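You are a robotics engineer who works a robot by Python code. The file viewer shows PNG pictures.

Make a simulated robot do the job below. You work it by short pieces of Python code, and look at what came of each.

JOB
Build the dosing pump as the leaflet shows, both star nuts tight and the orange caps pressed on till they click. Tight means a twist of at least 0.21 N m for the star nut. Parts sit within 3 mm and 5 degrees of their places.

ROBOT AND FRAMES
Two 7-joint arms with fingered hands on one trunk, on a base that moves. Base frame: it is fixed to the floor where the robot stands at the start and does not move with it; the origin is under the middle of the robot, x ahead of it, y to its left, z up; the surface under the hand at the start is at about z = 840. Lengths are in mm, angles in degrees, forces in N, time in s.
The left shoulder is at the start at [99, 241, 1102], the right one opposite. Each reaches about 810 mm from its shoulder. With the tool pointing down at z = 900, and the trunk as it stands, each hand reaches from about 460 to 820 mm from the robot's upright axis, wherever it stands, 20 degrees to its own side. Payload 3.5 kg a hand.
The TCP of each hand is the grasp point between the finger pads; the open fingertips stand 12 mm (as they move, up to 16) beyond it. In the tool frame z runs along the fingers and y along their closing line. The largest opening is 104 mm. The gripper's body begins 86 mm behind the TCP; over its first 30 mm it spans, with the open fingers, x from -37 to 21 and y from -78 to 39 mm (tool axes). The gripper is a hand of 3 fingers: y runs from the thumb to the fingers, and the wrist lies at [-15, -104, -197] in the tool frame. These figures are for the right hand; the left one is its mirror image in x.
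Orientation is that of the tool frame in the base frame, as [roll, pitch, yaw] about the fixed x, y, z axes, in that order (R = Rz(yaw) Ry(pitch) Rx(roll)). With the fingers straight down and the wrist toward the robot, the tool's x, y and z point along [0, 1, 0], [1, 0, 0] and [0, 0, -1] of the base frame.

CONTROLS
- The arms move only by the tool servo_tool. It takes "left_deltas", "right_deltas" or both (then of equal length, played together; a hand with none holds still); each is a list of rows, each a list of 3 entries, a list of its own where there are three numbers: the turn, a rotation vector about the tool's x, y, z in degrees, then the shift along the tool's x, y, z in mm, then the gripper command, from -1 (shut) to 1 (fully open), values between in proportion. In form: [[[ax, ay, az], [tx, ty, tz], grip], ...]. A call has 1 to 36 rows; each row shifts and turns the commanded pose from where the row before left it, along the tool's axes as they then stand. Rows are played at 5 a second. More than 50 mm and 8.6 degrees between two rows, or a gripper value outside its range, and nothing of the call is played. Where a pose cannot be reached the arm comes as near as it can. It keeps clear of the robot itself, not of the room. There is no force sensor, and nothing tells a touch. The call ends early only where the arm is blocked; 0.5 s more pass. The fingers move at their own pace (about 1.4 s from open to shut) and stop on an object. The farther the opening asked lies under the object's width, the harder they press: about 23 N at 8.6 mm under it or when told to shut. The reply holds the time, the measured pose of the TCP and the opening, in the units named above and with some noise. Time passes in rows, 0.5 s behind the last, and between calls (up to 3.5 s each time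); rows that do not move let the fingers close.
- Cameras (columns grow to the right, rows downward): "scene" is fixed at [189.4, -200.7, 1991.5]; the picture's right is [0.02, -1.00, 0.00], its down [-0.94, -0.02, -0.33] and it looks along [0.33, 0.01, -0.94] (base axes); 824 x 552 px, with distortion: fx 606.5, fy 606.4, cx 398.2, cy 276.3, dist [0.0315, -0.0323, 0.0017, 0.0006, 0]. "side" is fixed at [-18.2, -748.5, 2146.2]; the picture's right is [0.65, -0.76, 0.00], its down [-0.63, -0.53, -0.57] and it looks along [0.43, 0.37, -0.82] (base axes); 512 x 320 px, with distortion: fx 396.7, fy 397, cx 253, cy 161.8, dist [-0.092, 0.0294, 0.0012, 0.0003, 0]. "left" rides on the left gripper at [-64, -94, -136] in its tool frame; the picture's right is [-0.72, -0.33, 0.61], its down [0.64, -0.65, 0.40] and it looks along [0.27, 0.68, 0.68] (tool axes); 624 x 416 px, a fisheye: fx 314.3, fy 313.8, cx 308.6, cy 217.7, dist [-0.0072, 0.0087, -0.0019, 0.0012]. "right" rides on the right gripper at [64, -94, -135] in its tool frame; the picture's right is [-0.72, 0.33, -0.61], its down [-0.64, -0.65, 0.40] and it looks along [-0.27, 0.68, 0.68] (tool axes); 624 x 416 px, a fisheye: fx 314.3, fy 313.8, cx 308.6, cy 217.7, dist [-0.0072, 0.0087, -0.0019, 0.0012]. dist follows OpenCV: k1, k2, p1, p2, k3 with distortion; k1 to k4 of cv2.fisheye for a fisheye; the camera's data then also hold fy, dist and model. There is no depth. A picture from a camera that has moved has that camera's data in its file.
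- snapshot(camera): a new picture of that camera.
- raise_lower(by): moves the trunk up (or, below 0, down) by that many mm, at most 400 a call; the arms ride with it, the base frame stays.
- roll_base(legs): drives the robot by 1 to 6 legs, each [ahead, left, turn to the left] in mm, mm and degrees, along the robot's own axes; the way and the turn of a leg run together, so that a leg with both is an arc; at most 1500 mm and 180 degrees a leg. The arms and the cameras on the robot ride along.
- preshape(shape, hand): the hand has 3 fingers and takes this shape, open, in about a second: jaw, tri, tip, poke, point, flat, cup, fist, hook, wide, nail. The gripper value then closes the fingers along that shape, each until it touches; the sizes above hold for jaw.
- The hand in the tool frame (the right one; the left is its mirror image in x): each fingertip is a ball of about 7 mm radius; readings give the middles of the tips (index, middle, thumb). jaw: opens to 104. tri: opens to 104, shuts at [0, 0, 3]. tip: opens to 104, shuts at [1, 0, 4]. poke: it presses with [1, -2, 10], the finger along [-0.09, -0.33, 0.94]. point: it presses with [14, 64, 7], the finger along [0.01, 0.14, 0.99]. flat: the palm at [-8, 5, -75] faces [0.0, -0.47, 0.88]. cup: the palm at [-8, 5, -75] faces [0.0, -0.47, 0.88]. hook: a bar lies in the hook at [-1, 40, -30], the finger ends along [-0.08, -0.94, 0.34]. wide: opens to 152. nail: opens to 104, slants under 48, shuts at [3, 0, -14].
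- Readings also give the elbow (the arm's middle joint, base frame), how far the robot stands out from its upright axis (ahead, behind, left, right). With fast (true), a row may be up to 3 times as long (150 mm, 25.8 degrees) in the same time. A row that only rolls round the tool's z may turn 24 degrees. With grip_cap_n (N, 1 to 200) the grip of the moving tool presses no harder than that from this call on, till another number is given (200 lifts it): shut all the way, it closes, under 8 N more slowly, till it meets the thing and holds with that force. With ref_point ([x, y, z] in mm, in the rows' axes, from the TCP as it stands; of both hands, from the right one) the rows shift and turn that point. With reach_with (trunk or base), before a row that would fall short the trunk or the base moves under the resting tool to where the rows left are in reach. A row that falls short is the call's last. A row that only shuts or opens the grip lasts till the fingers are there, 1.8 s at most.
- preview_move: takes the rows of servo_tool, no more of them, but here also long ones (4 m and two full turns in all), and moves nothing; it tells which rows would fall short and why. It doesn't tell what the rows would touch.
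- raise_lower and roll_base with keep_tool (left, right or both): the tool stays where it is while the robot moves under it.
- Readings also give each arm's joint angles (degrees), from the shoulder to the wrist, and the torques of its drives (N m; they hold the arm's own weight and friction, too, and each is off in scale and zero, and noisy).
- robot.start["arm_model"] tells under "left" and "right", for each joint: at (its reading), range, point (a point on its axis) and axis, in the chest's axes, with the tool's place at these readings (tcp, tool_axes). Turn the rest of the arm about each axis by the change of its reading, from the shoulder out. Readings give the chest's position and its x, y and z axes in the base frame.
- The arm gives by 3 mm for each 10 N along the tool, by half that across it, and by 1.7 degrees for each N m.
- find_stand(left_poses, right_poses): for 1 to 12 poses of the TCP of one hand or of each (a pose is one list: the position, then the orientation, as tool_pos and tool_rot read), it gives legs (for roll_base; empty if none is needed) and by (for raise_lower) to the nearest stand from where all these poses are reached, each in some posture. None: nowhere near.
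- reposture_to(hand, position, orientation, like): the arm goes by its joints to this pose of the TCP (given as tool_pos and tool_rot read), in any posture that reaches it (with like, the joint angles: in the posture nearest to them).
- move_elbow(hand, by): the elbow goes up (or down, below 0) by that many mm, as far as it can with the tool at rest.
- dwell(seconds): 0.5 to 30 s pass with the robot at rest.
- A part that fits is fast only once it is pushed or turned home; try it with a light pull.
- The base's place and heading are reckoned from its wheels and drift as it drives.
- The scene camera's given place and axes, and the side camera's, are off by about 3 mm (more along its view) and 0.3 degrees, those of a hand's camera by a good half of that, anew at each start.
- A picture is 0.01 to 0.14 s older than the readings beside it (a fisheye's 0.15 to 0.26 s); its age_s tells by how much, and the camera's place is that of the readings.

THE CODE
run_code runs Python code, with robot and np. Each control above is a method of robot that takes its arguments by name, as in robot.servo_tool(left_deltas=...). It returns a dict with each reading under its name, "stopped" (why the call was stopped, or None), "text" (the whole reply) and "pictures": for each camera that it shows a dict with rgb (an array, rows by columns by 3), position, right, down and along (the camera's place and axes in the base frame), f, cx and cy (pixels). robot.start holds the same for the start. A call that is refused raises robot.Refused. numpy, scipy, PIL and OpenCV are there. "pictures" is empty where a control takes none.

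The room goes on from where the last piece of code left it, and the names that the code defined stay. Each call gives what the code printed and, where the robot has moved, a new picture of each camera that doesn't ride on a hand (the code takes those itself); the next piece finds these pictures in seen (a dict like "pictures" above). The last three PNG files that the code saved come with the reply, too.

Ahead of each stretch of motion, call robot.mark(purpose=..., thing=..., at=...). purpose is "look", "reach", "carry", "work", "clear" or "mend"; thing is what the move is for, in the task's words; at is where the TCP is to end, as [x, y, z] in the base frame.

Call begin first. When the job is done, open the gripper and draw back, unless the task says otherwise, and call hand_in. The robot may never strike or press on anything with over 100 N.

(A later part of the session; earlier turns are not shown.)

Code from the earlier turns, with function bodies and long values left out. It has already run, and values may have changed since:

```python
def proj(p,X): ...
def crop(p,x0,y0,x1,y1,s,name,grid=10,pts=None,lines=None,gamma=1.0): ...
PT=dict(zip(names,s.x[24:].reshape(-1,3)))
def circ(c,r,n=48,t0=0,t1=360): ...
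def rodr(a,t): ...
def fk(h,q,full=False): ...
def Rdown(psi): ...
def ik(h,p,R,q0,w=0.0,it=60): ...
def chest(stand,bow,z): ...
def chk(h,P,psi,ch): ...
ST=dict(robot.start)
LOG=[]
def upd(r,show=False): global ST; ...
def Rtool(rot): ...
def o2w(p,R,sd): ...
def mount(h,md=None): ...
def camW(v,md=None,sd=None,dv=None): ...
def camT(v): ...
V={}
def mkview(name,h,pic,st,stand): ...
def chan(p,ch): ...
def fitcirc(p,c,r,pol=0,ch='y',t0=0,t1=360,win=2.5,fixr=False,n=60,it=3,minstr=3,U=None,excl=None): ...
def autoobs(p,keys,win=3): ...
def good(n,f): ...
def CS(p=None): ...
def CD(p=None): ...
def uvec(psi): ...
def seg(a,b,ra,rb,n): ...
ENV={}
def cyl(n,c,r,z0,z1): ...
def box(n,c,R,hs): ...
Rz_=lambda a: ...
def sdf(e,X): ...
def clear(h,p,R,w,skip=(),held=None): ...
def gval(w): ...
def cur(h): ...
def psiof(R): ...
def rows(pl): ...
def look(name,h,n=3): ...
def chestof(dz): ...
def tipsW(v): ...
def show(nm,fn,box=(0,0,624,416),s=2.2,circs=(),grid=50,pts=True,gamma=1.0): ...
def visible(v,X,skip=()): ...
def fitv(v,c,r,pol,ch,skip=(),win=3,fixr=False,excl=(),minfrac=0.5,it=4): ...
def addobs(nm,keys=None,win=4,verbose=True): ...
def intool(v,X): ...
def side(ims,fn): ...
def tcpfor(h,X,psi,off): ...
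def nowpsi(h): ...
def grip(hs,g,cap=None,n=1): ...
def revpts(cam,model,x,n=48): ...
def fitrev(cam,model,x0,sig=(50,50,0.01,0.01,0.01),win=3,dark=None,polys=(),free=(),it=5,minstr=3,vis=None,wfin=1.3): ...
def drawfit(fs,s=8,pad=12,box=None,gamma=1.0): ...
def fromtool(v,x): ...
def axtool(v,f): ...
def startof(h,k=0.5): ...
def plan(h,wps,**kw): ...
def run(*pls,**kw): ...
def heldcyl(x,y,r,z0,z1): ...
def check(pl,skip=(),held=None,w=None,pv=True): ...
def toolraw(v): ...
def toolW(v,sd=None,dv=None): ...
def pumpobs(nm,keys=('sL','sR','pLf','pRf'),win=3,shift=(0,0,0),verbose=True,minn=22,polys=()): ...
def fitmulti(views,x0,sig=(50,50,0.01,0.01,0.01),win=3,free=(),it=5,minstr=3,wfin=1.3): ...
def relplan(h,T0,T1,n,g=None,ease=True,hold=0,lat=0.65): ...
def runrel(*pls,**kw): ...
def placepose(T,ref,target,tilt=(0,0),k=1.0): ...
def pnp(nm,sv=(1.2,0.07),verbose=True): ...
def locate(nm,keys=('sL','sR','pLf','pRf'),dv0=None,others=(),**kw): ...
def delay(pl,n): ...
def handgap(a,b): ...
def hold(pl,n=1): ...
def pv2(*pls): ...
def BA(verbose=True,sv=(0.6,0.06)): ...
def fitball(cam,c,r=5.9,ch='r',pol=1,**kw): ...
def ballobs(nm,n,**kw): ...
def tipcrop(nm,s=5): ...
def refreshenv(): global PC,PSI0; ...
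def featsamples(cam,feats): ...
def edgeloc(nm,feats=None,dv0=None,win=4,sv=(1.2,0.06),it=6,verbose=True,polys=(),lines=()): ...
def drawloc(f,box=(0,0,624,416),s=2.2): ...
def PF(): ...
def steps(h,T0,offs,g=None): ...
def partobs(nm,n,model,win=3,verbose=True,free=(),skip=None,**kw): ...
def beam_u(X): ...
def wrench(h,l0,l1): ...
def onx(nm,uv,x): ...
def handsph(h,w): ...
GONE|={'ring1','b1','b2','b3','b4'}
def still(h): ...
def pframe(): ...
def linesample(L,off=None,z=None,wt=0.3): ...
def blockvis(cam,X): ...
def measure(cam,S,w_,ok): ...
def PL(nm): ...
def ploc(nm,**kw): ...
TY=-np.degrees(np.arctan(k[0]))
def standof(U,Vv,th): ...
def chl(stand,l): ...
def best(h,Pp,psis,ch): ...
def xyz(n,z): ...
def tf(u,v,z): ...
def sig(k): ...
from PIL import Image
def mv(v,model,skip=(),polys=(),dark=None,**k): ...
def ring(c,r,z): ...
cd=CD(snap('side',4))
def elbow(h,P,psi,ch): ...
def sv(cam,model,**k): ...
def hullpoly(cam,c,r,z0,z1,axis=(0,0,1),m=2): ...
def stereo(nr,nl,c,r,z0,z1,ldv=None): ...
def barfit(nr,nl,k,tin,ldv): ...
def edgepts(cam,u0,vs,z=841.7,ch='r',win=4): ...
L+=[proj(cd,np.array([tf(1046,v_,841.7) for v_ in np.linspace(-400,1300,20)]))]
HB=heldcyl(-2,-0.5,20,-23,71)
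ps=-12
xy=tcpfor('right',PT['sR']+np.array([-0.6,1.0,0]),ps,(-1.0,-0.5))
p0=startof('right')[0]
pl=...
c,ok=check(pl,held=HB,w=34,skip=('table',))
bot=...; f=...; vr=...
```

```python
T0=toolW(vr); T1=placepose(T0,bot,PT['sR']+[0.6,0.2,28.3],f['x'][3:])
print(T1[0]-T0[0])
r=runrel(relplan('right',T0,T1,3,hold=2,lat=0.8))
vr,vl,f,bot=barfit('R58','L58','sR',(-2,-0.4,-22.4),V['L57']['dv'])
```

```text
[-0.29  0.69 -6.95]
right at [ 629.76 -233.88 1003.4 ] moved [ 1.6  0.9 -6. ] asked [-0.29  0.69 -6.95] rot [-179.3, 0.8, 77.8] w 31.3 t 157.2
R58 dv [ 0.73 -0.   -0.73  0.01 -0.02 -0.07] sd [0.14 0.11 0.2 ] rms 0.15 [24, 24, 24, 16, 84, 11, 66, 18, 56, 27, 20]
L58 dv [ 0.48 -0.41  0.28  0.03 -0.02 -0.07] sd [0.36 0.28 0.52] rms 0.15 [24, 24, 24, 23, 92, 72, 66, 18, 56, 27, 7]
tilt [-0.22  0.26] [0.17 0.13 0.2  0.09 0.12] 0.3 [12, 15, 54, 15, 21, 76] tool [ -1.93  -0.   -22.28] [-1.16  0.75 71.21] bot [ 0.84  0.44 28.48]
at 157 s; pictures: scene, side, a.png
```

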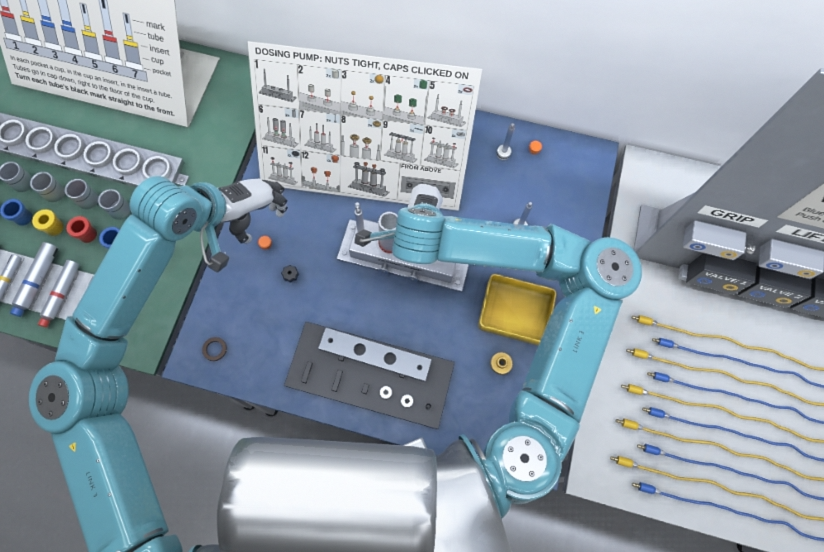

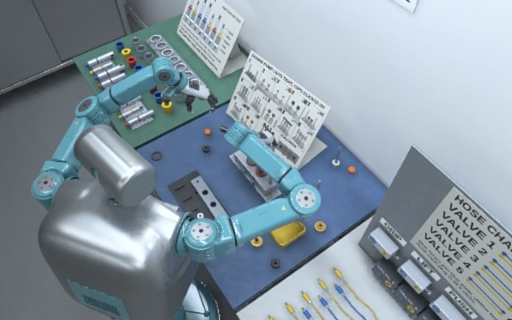

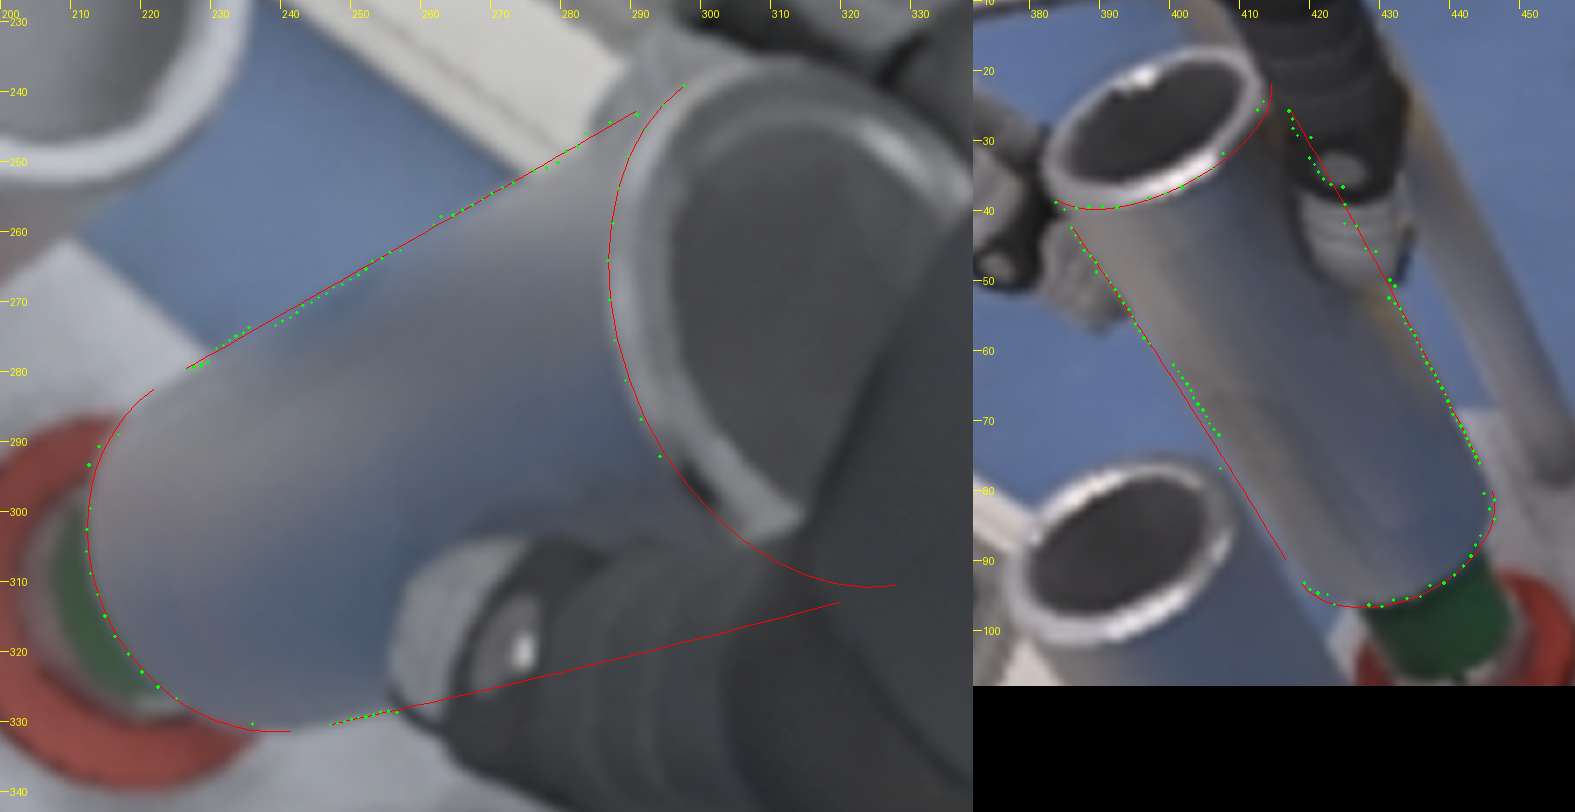

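```python
T0=toolW(vr); dx,dy=-0.2,-0.2; l0=len(LOG)-1
r=runrel(steps('right',T0,[(dx,dy,z) for z in (-1.5,-4.5,-9,-16,-22,-26,-30,-33.5,-36.5,-36.5,-36.5)]))
print(wrench('right',LOG[l0],LOG[-1]))
BARg=[('c',19.9,-0.3,1,'y',(-75,75)),('c',19.9,-93.3,-1,'red','near'),('s',20,-88,-8,0,'y')]
vr,vl,f,bot=barfit('R59','L59','sR',(-2,-0.4,-22.4),V['L57']['dv'])
```

```text
right at [ 628.36 -233.78  968.2 ] moved [ -1.4   0.1 -35.2] asked [ -0.2  -0.2 -36.5] rot [-179.4, 0.8, 77.8] w 31.9 t 159.4
(array([ 0.59, -0.06,  1.08]), array([-0.07, -0.69,  0.1 , -0.27,  0.01, -0.02,  0.  ]))
R59 dv [ 0.14 -0.41 -0.23  0.02 -0.04 -0.1 ] sd [0.15 0.09 0.33] rms 0.15 [24, 24, 10, 7, 82, 0, 66, 18, 56, 27, 6]
L59 dv [ 0.01 -0.61  0.73  0.02 -0.01 -0.08] sd [0.36 0.28 0.52] rms 0.15 [23, 23, 24, 22, 93, 47, 66, 16, 56, 27, 7]
tilt [0.53 1.18] [0.17 0.17 0.23 0.11 0.11] 0.24 [4, 24, 54, 20, 24, 57] tool [ -3.     1.46 -22.36] [-1.38  0.38 71.12] bot [-0.29  0.05 -6.56]
at 159 s; pictures: scene, side, a.png
```

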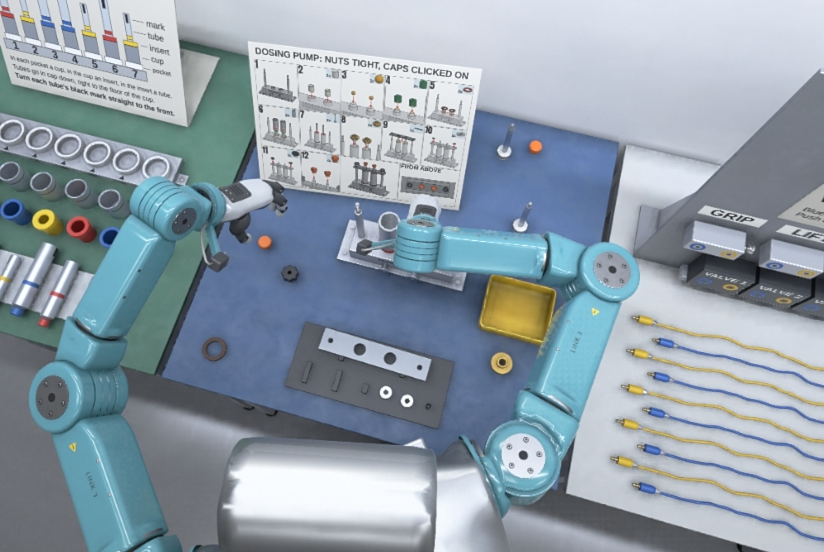

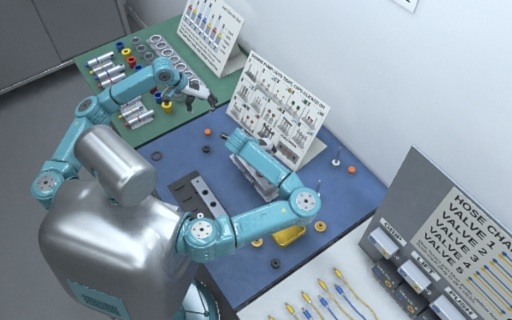

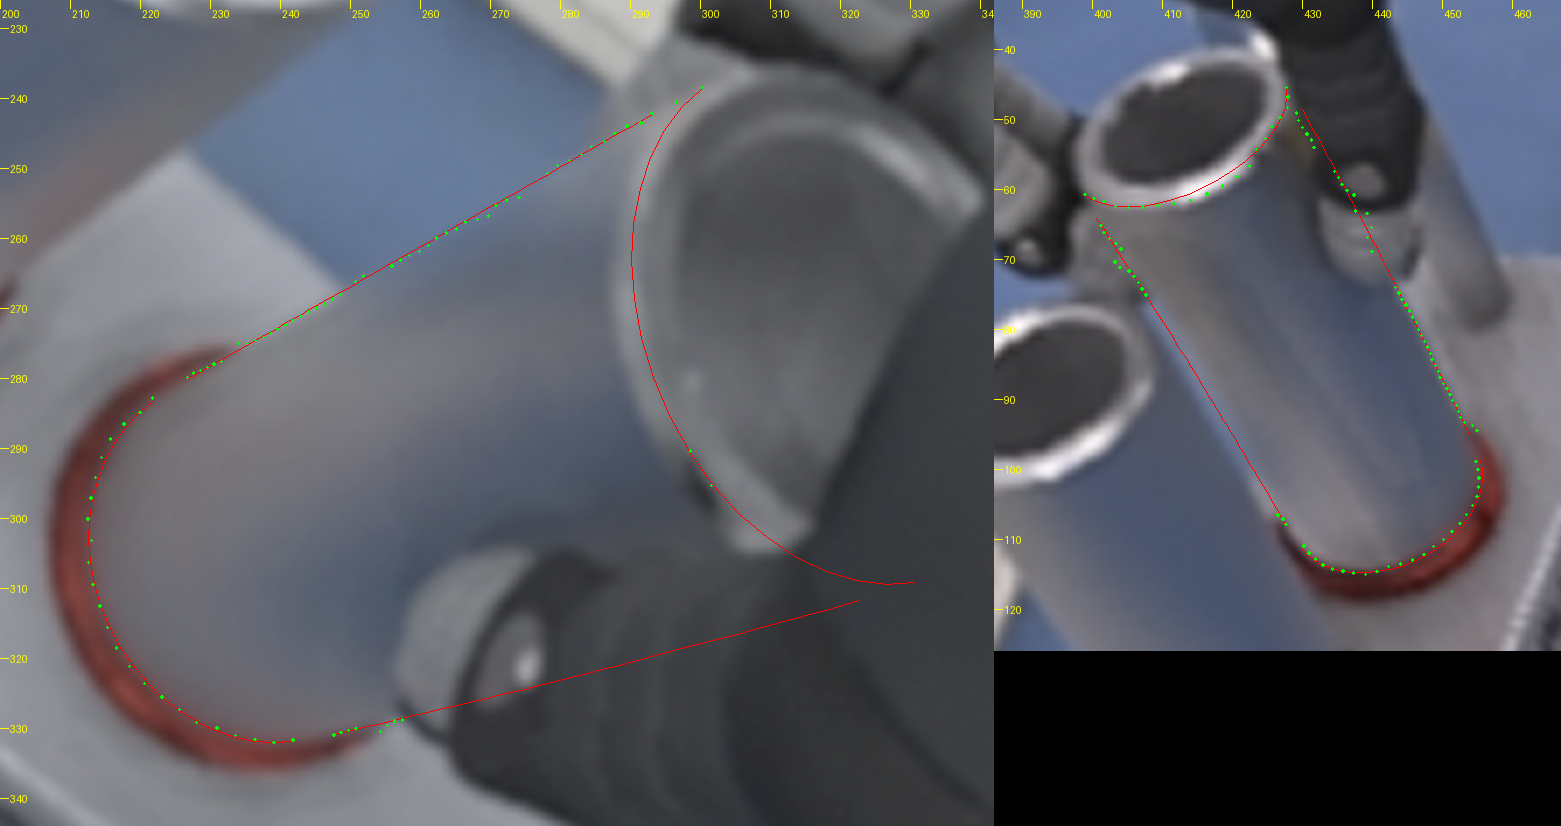

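```python
robot.mark(purpose="clear",thing="second grey barrel",at=[630,-235,1045])
r=grip(['right'],gval(54),n=1)
PT['barR']=np.r_[PT['sR'][:2]+[0.2,0.1],991.0]; cyl('barR',PT['barR'],20,896,991)
look('R60','right'); look('L60','left')
V['R49']['dv']=V['R50']['dv']=np.array([0.8,-0.3,0,0,0,-0.05])
# piston model: origin = top of the disc
PIS=[('c',14.3,0,1,'y','far'),('c',14.3,-15.8,1,'y','near'),('s',5,30,80,0,'y'),('c',3,96.5,0,'y','all')]
for nm,n,sk in (('R49','p1d',('p1','p1d')),('R55','p2d',('p2','p2d')),('R47','p2d',('p2','p2d'))):
    pass
side([crop(camW(V['R49']),135,35,235,180,7,None),crop(camW(V['R47']),180,310,260,360,10,None)],'a.png')
```

```text
right w 53.0 [[6.3, 33.4, 4.2], [-10.7, 34.5, 3.5], [-0.2, -35.1, 3.3]] [ 628.26 -233.78  968.2 ] [-179.4, 0.8, 77.8] t 160.8
at 161 s; pictures: scene, side, a.png
```

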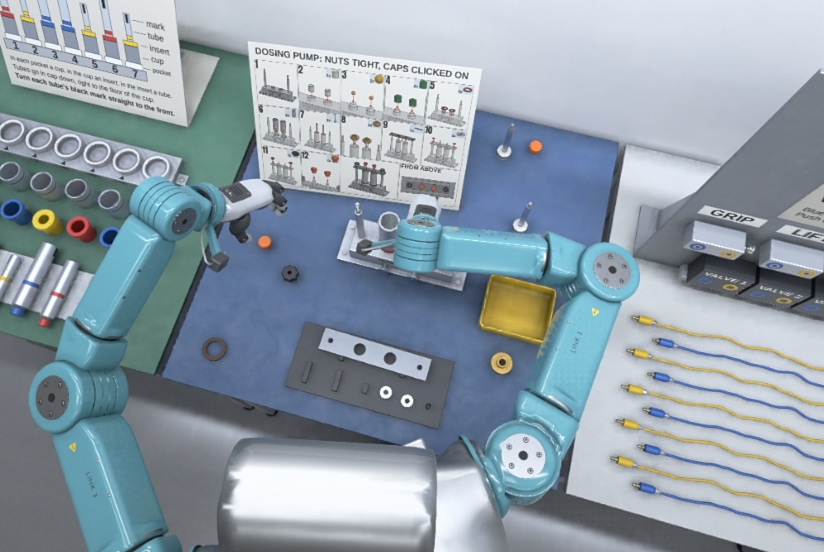

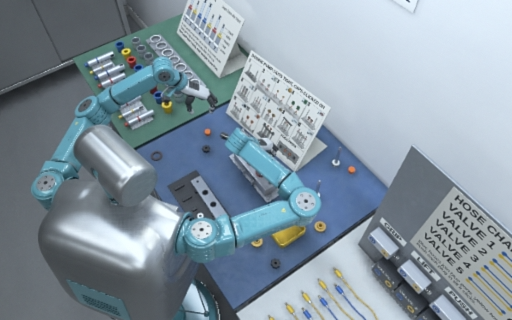

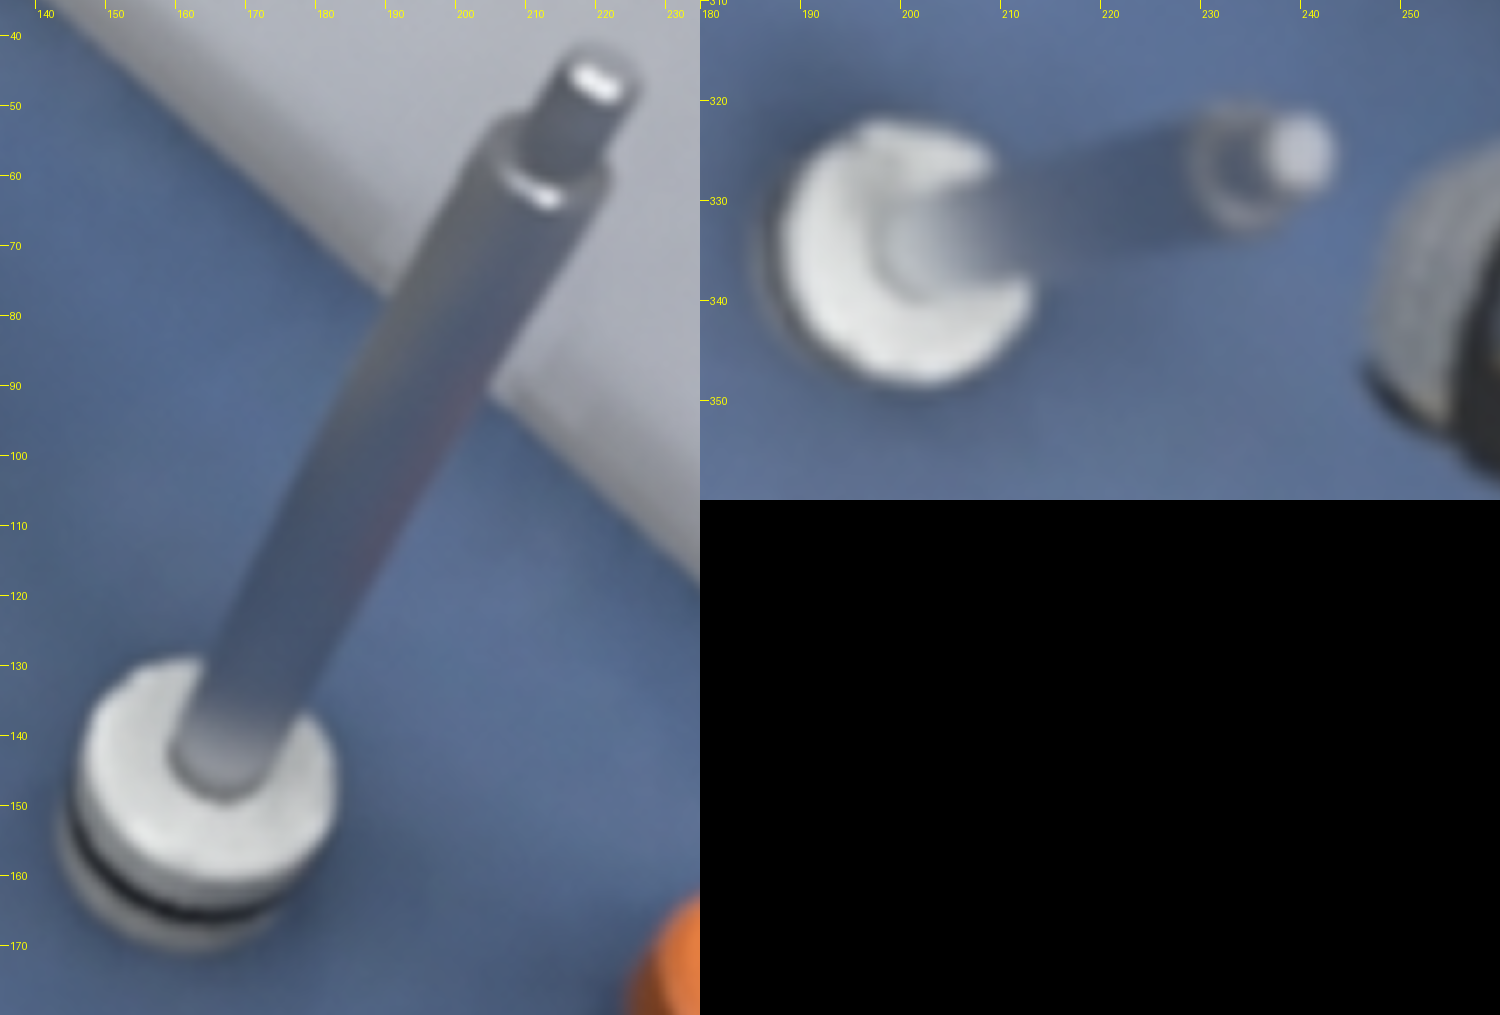

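```python
PIS=[('c',14.3,0,1,'y',(-150,150)),('c',14.3,-15.8,1,'y','near'),('s',5.8,20,82,0,'y'),('s',3.3,90,95,0,'y'),('c',3.3,97,0,'y','far')]
f1=fitmulti([mv(V[n],PIS,('p1','p1d','leafback'),minstr=1.5) for n in ('R49','R47','R55')],np.r_[PT['p1d'],0,0],sig=(3,3,1,.01,.01),win=3,free=(((0,1),'r'),(2,'r'),((3,4),'r'),(4,'z'),(1,'z')))
print(f1['x'],f1['ex'],f1['sd'],f1['rms'],f1['n'])
f2=fitmulti([mv(V[n],PIS,('p2','p2d'),minstr=1.5) for n in ('R47','R48','R55','R49')],np.r_[PT['p2d'][:2],f1['x'][2],0,0],sig=(3,3,.3,.01,.01),win=3)
print(f2['x'],f2['ex'],f2['sd'],f2['rms'],f2['n'])
side([drawfit(p,s=6) for p in f1['per'][:2]]+[drawfit(p,s=6) for p in f2['per'][::2]],'a.png')
```

```text
[ 874.21 -416.19  860.04    0.     -0.  ] [ 0.14 -0.04  0.16 -0.28 -0.77] [0.12 0.02 0.19 0.01 0.01 0.05 0.03 0.05 0.15 0.27] 0.2 [40, 9, 80, 12, 24, 34, 17, 77, 12, 24, 38, 17, 82, 3, 24]
[ 702.   -442.26  859.31    0.      0.  ] [] [0.03 0.03 0.14 0.01 0.01] 0.3 [40, 10, 76, 8, 24, 40, 12, 76, 7, 24, 40, 13, 70, 6, 21, 17, 0, 44, 0, 0]
at 161 s; pictures: none, as the robot has not moved
```

```python
PT['p1d']=np.r_[f1['x'][:2],859.6]; PT['p2d']=np.r_[f2['x'][:2],859.6]
for k in ('p1','p2'): cyl(k,PT[k+'d'],5.8,857,957); cyl(k+'d',PT[k+'d'],14.5,842,860)
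PIS=[('c',14.4,0,1,'y',(-150,150)),('c',14.4,-17,1,'y','near'),('s',5.8,20,82,0,'y'),('s',3.4,90,95,0,'y'),('c',3.4,96.8,0,'y','far')]
ps=-8; xy=tcpfor('right',PT['p2d']-np.array([0.7,-0.3,0]),ps,(-2.3,0)); p0=cur('right')[0]
pl=plan('right',[(p0[0],p0[1],1005,-12),(645,-265,1046,-12),(690,-380,1030,-9),(xy[0],xy[1],978,ps),(xy[0],xy[1],936,ps)],slow=(25,14),g=gval(32),gspan=(0.35,0.7))
c,ok=check(pl)
if c>3 and ok:
    robot.mark(purpose="reach",thing="piston",at=[float(xy[0]),float(xy[1]),936])
    r=run(hold(pl,1))
    look('R61','right'); v=V['R61']
    f=fitmulti([mv(v,PIS,('p2','p2d'),minstr=1.5)],np.r_[PT['p2d'],0,0],sig=(3,3,.5,.01,.01),win=4)
    print(f['x'],f['sd'],f['rms'],f['n'],intool(v,f['x'][:3]+[0,0,73]))
    side([drawfit(f['per'][0],s=7,gamma=0.8),Image.fromarray(v['pic']['rgb']).resize((936,624))],'b.png')
```

```text
right 14 rows; clearance [(4.3, 'pRst', 5.7, 20), (6.8, 'barR', 1.7, 20), (10.6, 'p2', 11.7, 10), (32.1, 'pRs', 5.7, 20)] every row is in reach
right at [ 702.17 -437.01  934.8 ] err [ 0.55  2.68 -1.2 ] rot [180.0, 0.1, 82.1] w 30.7 t 164.0
[ 700.99 -439.3   858.77   -0.     -0.  ] [0.11 0.1  0.21 0.01 0.01] 0.2 [40, 23, 61, 7, 10] [-2.24 -0.94  3.77]
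at 164 s; pictures: scene, side, b.png
```

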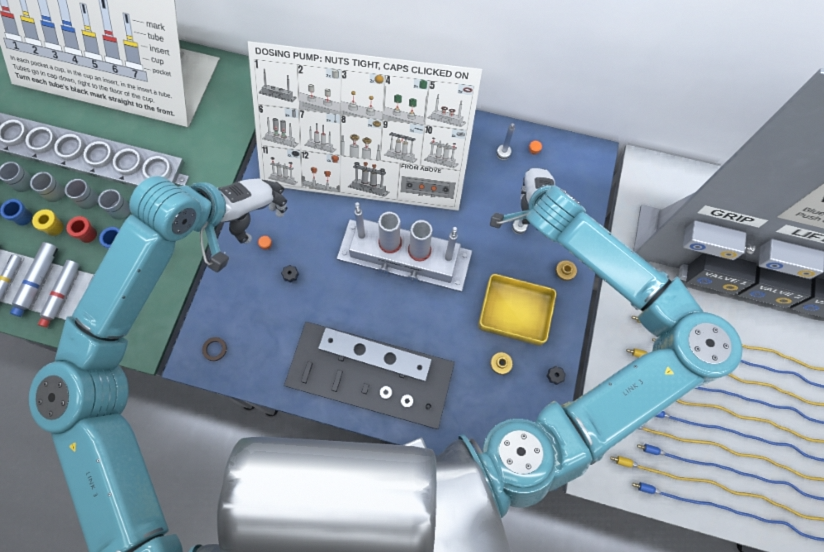

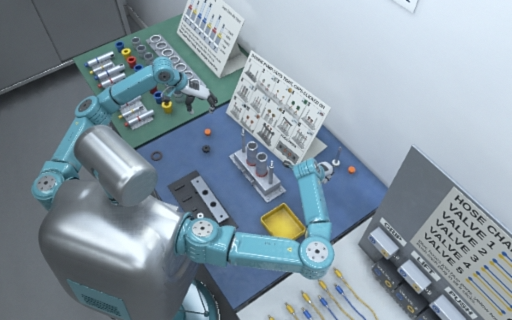

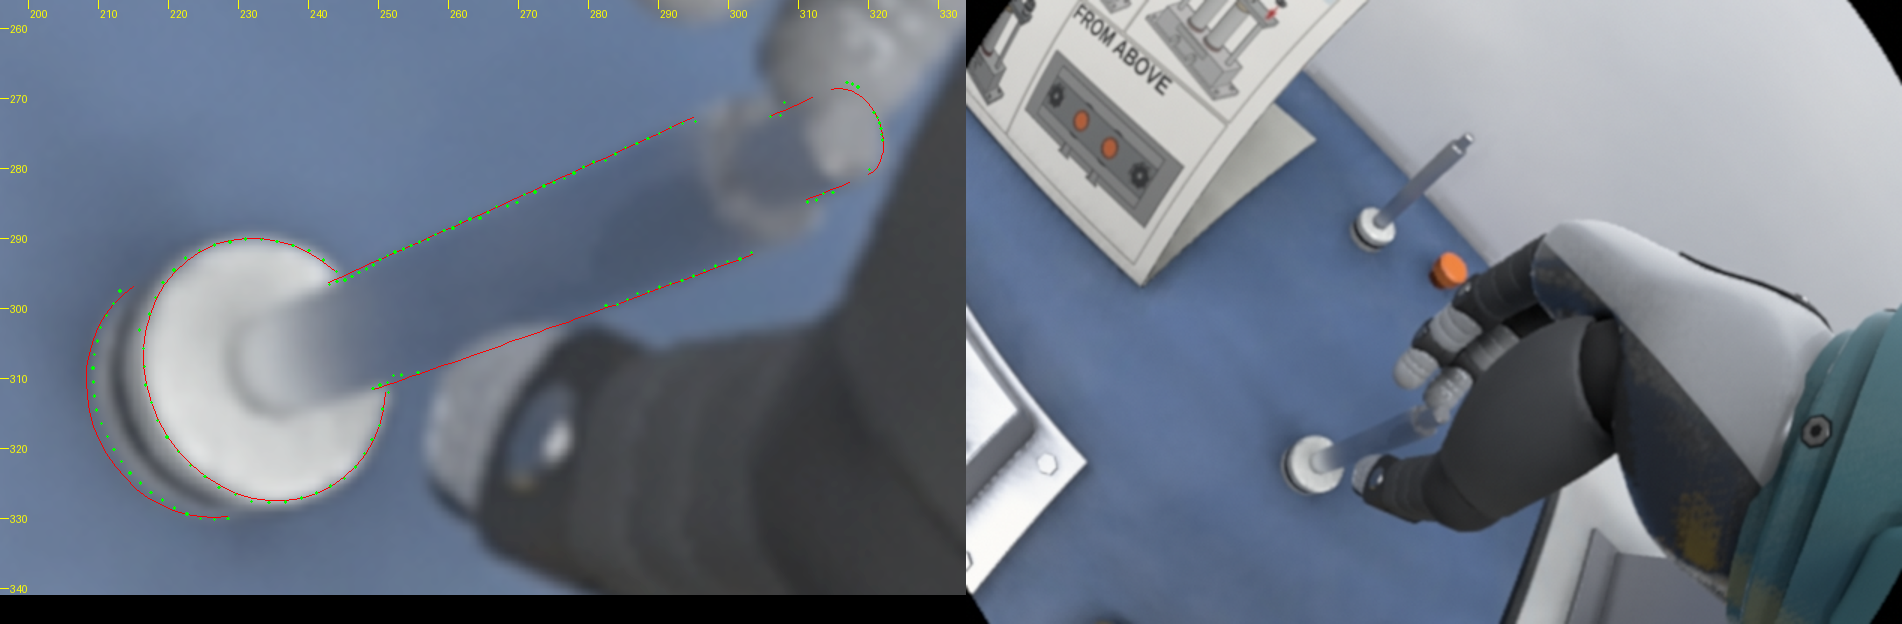

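```python
print(ST['right_elbow'])
r=grip(['right'],-1,cap=7,n=5)
look('R62','right'); v=V['R62']
f=fitmulti([mv(v,PIS,('p2','p2d'),minstr=1.5)],np.r_[701,-439.3,858.8,0,0],sig=(3,3,.5,2,2),win=4)
print(f['x'],f['sd'],f['rms'],f['n'],intool(v,f['x'][:3]+73*f['axis']),intool(v,f['x'][:3]-17.5*f['axis']))
side([drawfit(f['per'][0],s=8,gamma=0.8,box=(195,230,340,345))],'b.png')
```

```text
[381.8, -618.3, 1138.9]
right w 1.2 [[5.8, 1.4, 4.4], [-11.3, 10.6, 4.0], [1.0, -9.5, 3.2]] [ 702.07 -436.91  935.1 ] [180.0, 0.1, 82.1] t 166.1
[ 701.28 -441.8   858.82   -0.84   -1.12] [0.16 0.15 0.4  0.14 0.12] 0.2 [40, 21, 37, 4, 6] [-3.93 -1.73  4.08] [-4.79  0.22 94.55]
at 166 s; pictures: scene, side, b.png
```

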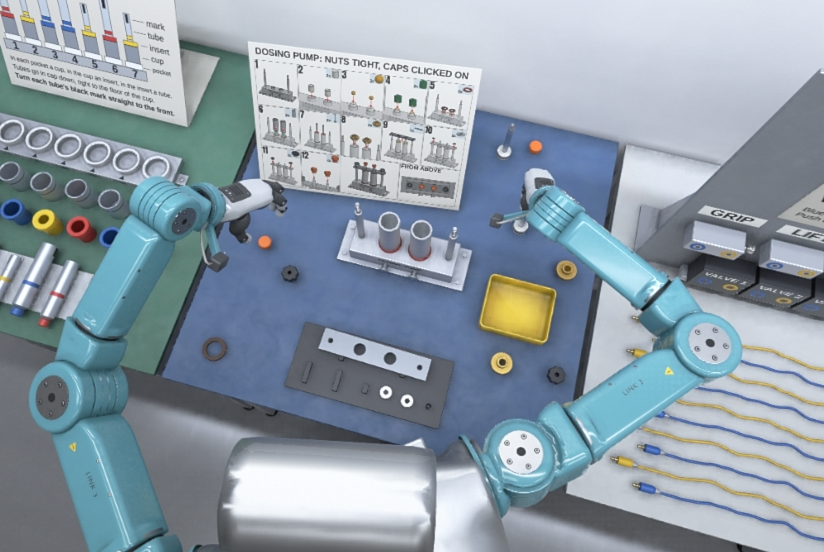

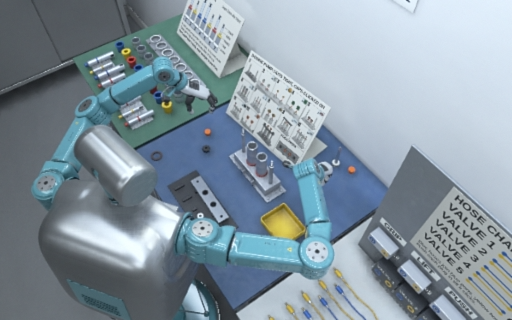

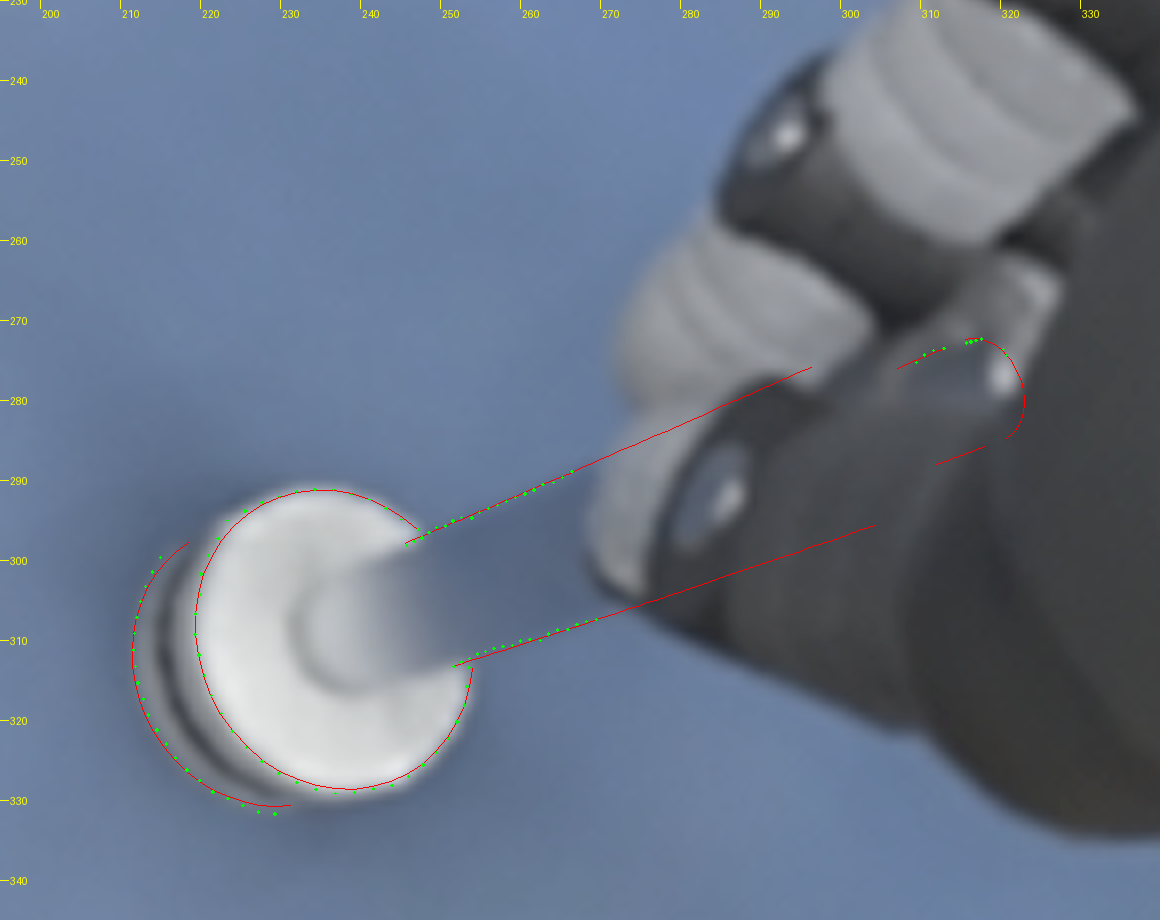

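```python
robot.mark(purpose="carry",thing="piston",at=[644,-175,1023])
r=runrel(steps('right',cur('right'),[(0,0,3),(0,0,9),(0,0,10),(0,0,10),(0,0,10)]))
print(ST['right_fingertips'])
look('R63','right'); v=V['R63']
f=fitmulti([mv(v,PIS,('p2','p2d'),minstr=1.5)],np.r_[fromtool(v,(-4.5,0,77)),0,0],sig=(3,3,.5,2,2),win=4)
print(f['x'],f['sd'],f['rms'],f['n'],intool(v,f['x'][:3]+73*f['axis']),intool(v,f['x'][:3]-17.5*f['axis']))
side([drawfit(f['per'][0],s=8,gamma=0.8,box=(195,230,340,345))],'b.png')
```

```text
right at [ 701.87 -439.01  945.8 ] moved [-0.2 -2.1 10.7] asked [ 0.  0. 10.] rot [180.0, 0.1, 82.1] w 0.2 t 167.2
[[6.2, 2.5, 3.0], [-11.3, 10.5, 5.6], [1.0, -9.5, 3.2]]
[ 700.62 -441.22  868.63    0.88   -0.6 ] [0.15 0.14 0.4  0.14 0.11] 0.21 [40, 22, 44, 6, 8] [-3.64 -1.77  4.44] [-2.01 -1.04 94.92]
at 167 s; pictures: scene, side, b.png
```

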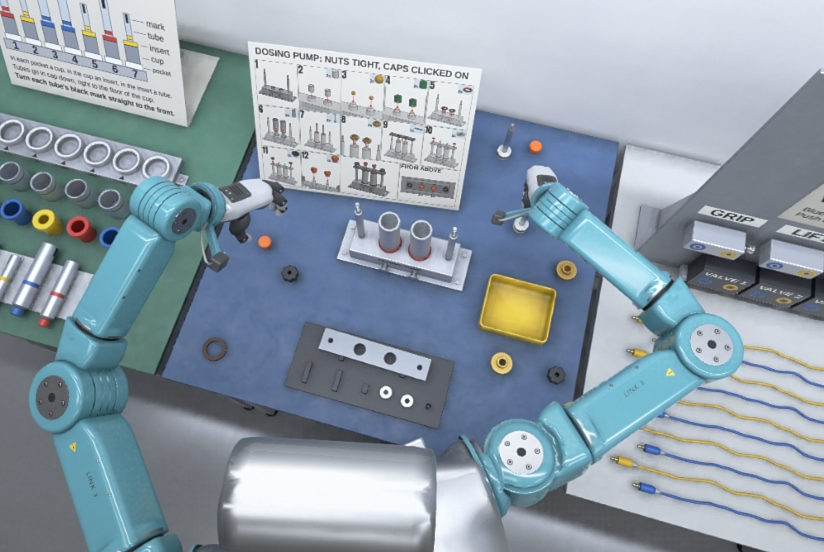

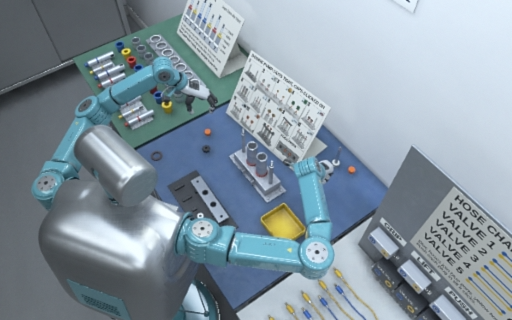

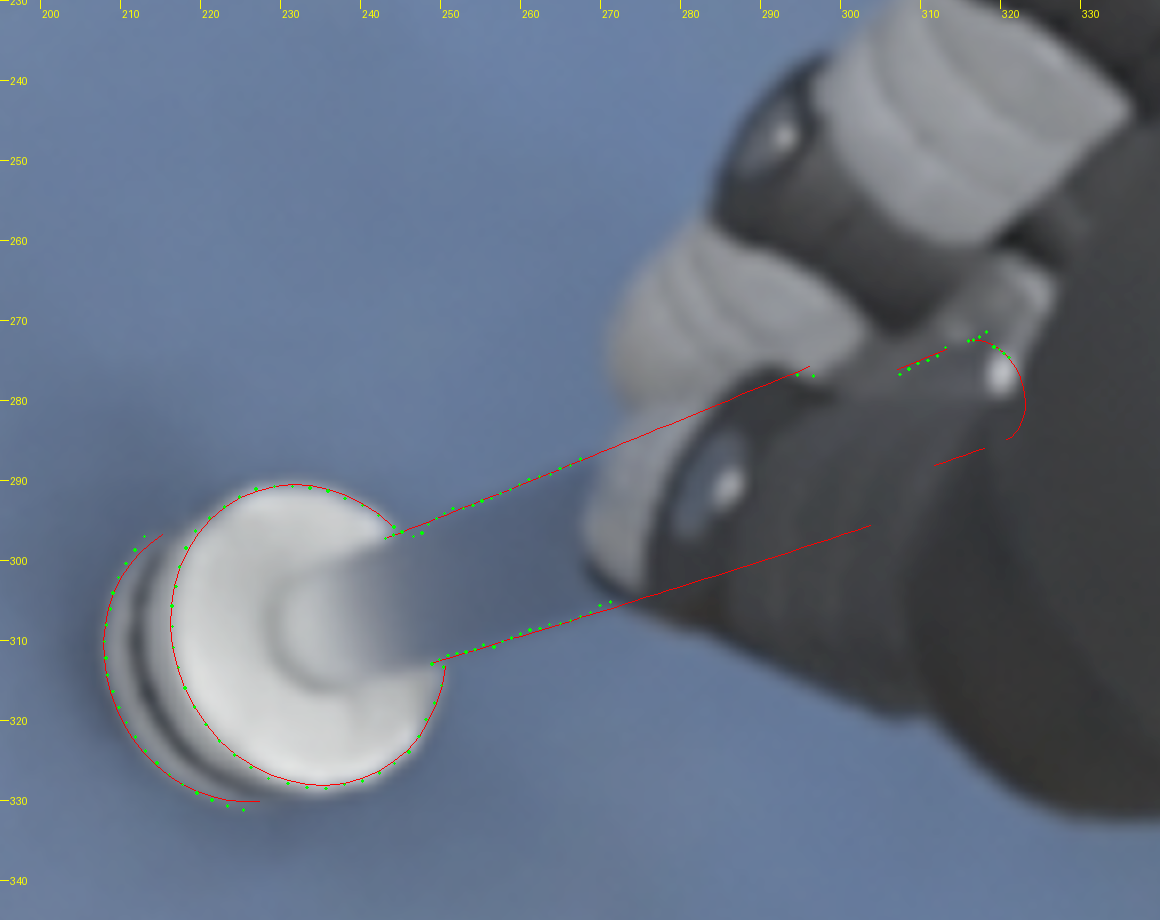

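```python
GONE|={'p2d','p2t'}; ENV.pop('p2',None); ENV.pop('p2d',None)
HP=np.vstack([heldcyl(-2,-1,14.5,77,95),heldcyl(-3,-1.3,6,-20,77)])
ps=-10; xy=tcpfor('right',PT['barL']+np.array([-0.7,0.5,0]),ps,(-2.0,-1.0)); p0=startof('right')[0]
pl=plan('right',[(p0[0],p0[1]+10,1000,-8),(697,-350,1085,-9),(670,-235,1116,ps),(xy[0]+2,xy[1]-6,1110,ps),(xy[0],xy[1],1097,ps)],vmax=30,acc=9)
c,ok=check(pl,held=HP,w=5,skip=('table',))
if c>8 and ok:
    r=run(hold(pl,3)); print(ST['right_fingertips'])
    look('R64','right'); look('L64','left')
    side([Image.fromarray(V['R64']['pic']['rgb']).resize((936,624)),Image.fromarray(V['L64']['pic']['rgb']).resize((936,624))],'a.png')
```

```text
right 16 rows; clearance [(11.0, 'barL', 16.0, 43), (28.7, 'barR', 16.0, 51), (36.1, 'pLs', 16.0, 43), (46.4, 'pLst', 14.0, 42)] every row is in reach
right at [ 645.   -175.97 1096.1 ] err [ 0.88 -0.44 -0.9 ] rot [179.9, 0.0, 80.1] w 1.0 t 171.0
[[6.1, 2.5, 4.2], [-11.9, 9.2, 3.5], [-0.8, -8.9, 2.5]]
at 171 s; pictures: scene, side, a.png
```

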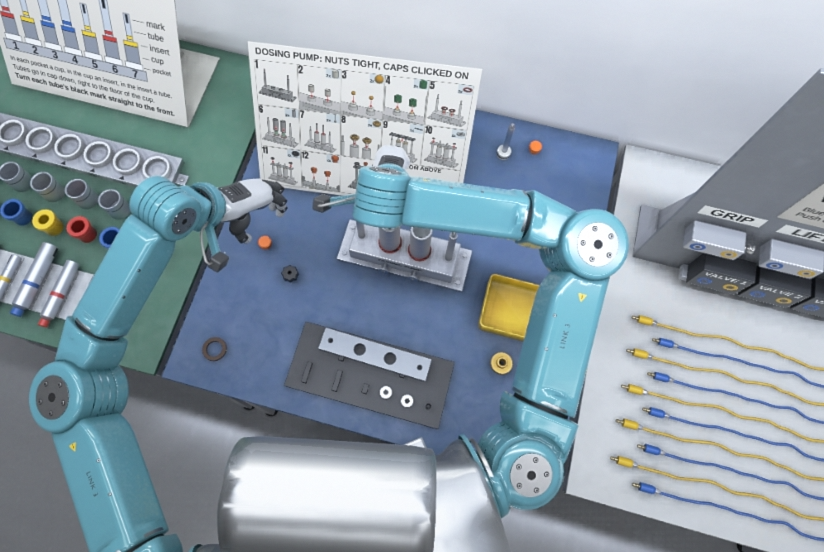

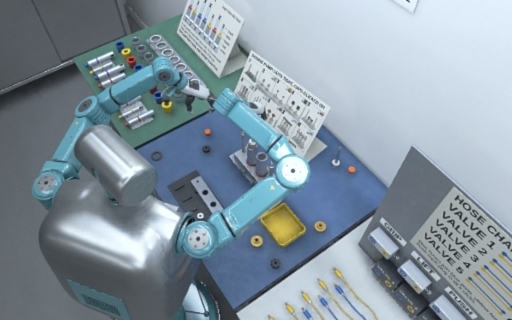

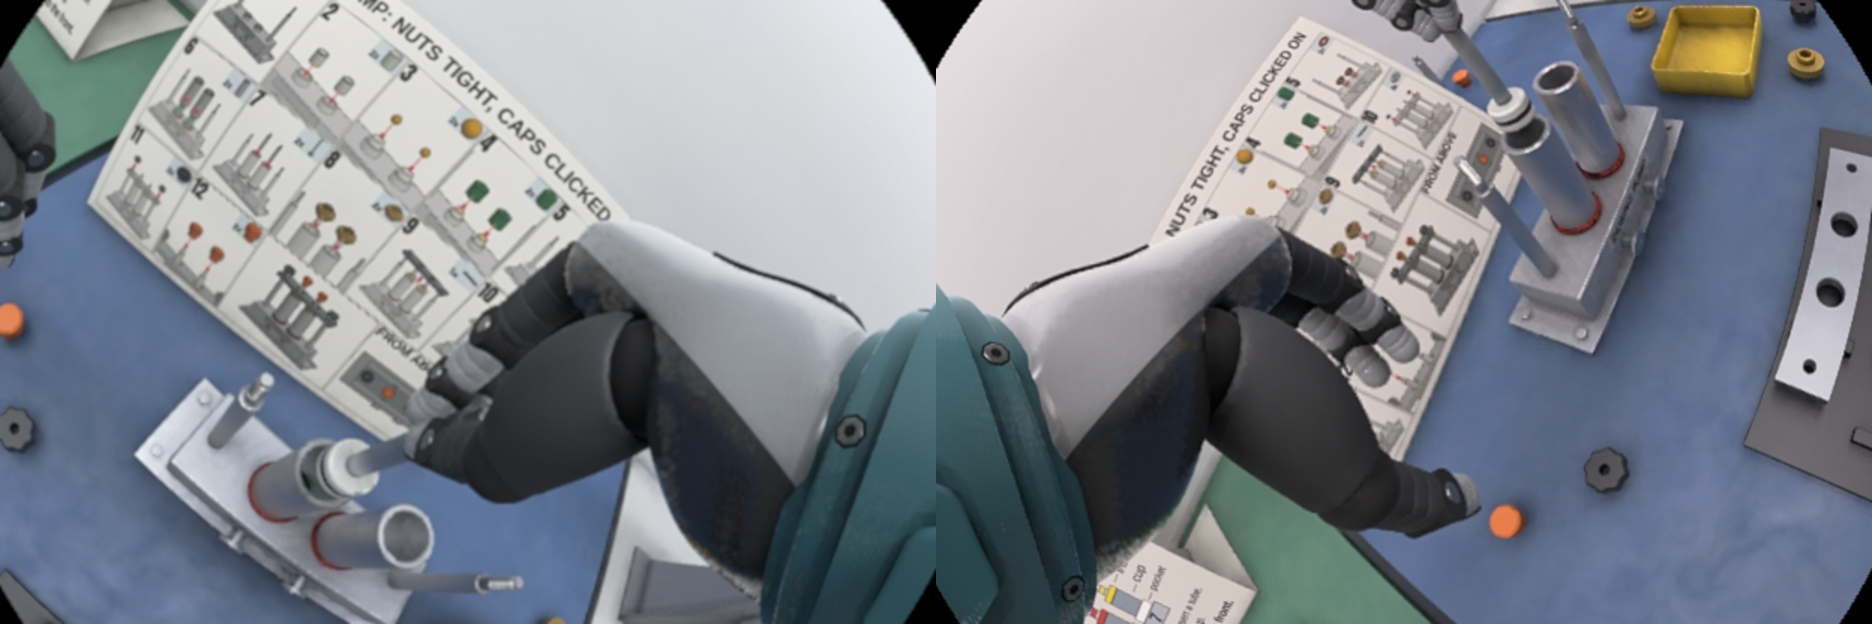

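```python
def mvn(v,model,polys=(),**k): return dict(cam=camW(v),model=model,vis=None,polys=polys,dark=None,**k)
def pisfit(nr,nl,k,tin,ldv,snapit=True,rodtop=60):
    if snapit: look(nr,'right'); look(nl,'left')
    vr,vl=stereo(nr,nl,fromtool(nr,tin),14.5,-18,100,ldv)
    M=[('c',14.4,0,1,'y',(-110,110)),('c',14.4,-17,0,'y','near'),('s',14.4,-14,-3,0,'y'),('s',5.8,18,rodtop,0,'y')]
    f=fitmulti([mv(vr,M,('barL','barR'),minstr=1.5),mv(vl,M,('barL','barR'),minstr=1.5)],np.r_[fromtool(vr,tin),0,0],sig=(3,3,3,3,3),win=3)
    bot=f['x'][:3]-17.5*f['axis']
    MB=[('c',19.8,-0.3,1,'y',(-120,120)),('c',15,0,-1,'y',(-120,120))]
    g=fitmulti([mvn(v,MB,polys=[hullpoly(camW(v),f['x'][:3],14.4,-17.5,0,m=1.5)]) for v in (vr,vl)],np.r_[PT[k],0,0],sig=(2,2,1,.01,.01),win=2.5)
    print('tilt',f['x'][3:],f['sd'],f['rms'],f['n'],'tool',intool(vr,f['x'][:3]),'bot',bot-PT[k])
    print('barrel',g['x'][:3]-PT[k],g['sd'][:3],g['rms'],g['n'],'rel',bot-g['x'][:3])
    side([drawfit([f['per'][0],g['per'][0]],s=9,gamma=0.8),drawfit([f['per'][1],g['per'][1]],s=9)],'a.png')
    return vr,vl,f,bot,g
vr,vl,f,bot,g=pisfit('R64','L64','barL',(-2.3,-1.2,77.4),V['L57']['dv'],False)
```

```text
R64 dv [ 0.36 -1.37  0.9  -0.02 -0.02 -0.07] sd [0.22 0.18 0.42] rms 0.15 [24, 24, 18, 14, 96, 65, 63, 17, 41, 27, 12]
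L64 dv [ 0.01 -0.67  0.76  0.02 -0.02 -0.08] sd [0.36 0.28 0.51] rms 0.15 [23, 23, 24, 24, 94, 97, 66, 16, 56, 27, 7]
tilt [0.64 0.24] [0.12 0.14 0.21 0.38 0.29] 0.25 [28, 21, 8, 39, 29, 8, 11, 50] tool [-4.24 -0.93 77.76] bot [ 0.87 -3.12 11.41]
barrel [0.06 0.72 0.27] [0.17 0.18 0.26] 0.43 [11, 24, 32, 31] rel [ 0.81 -3.84 11.14]
at 171 s; pictures: a.png
```

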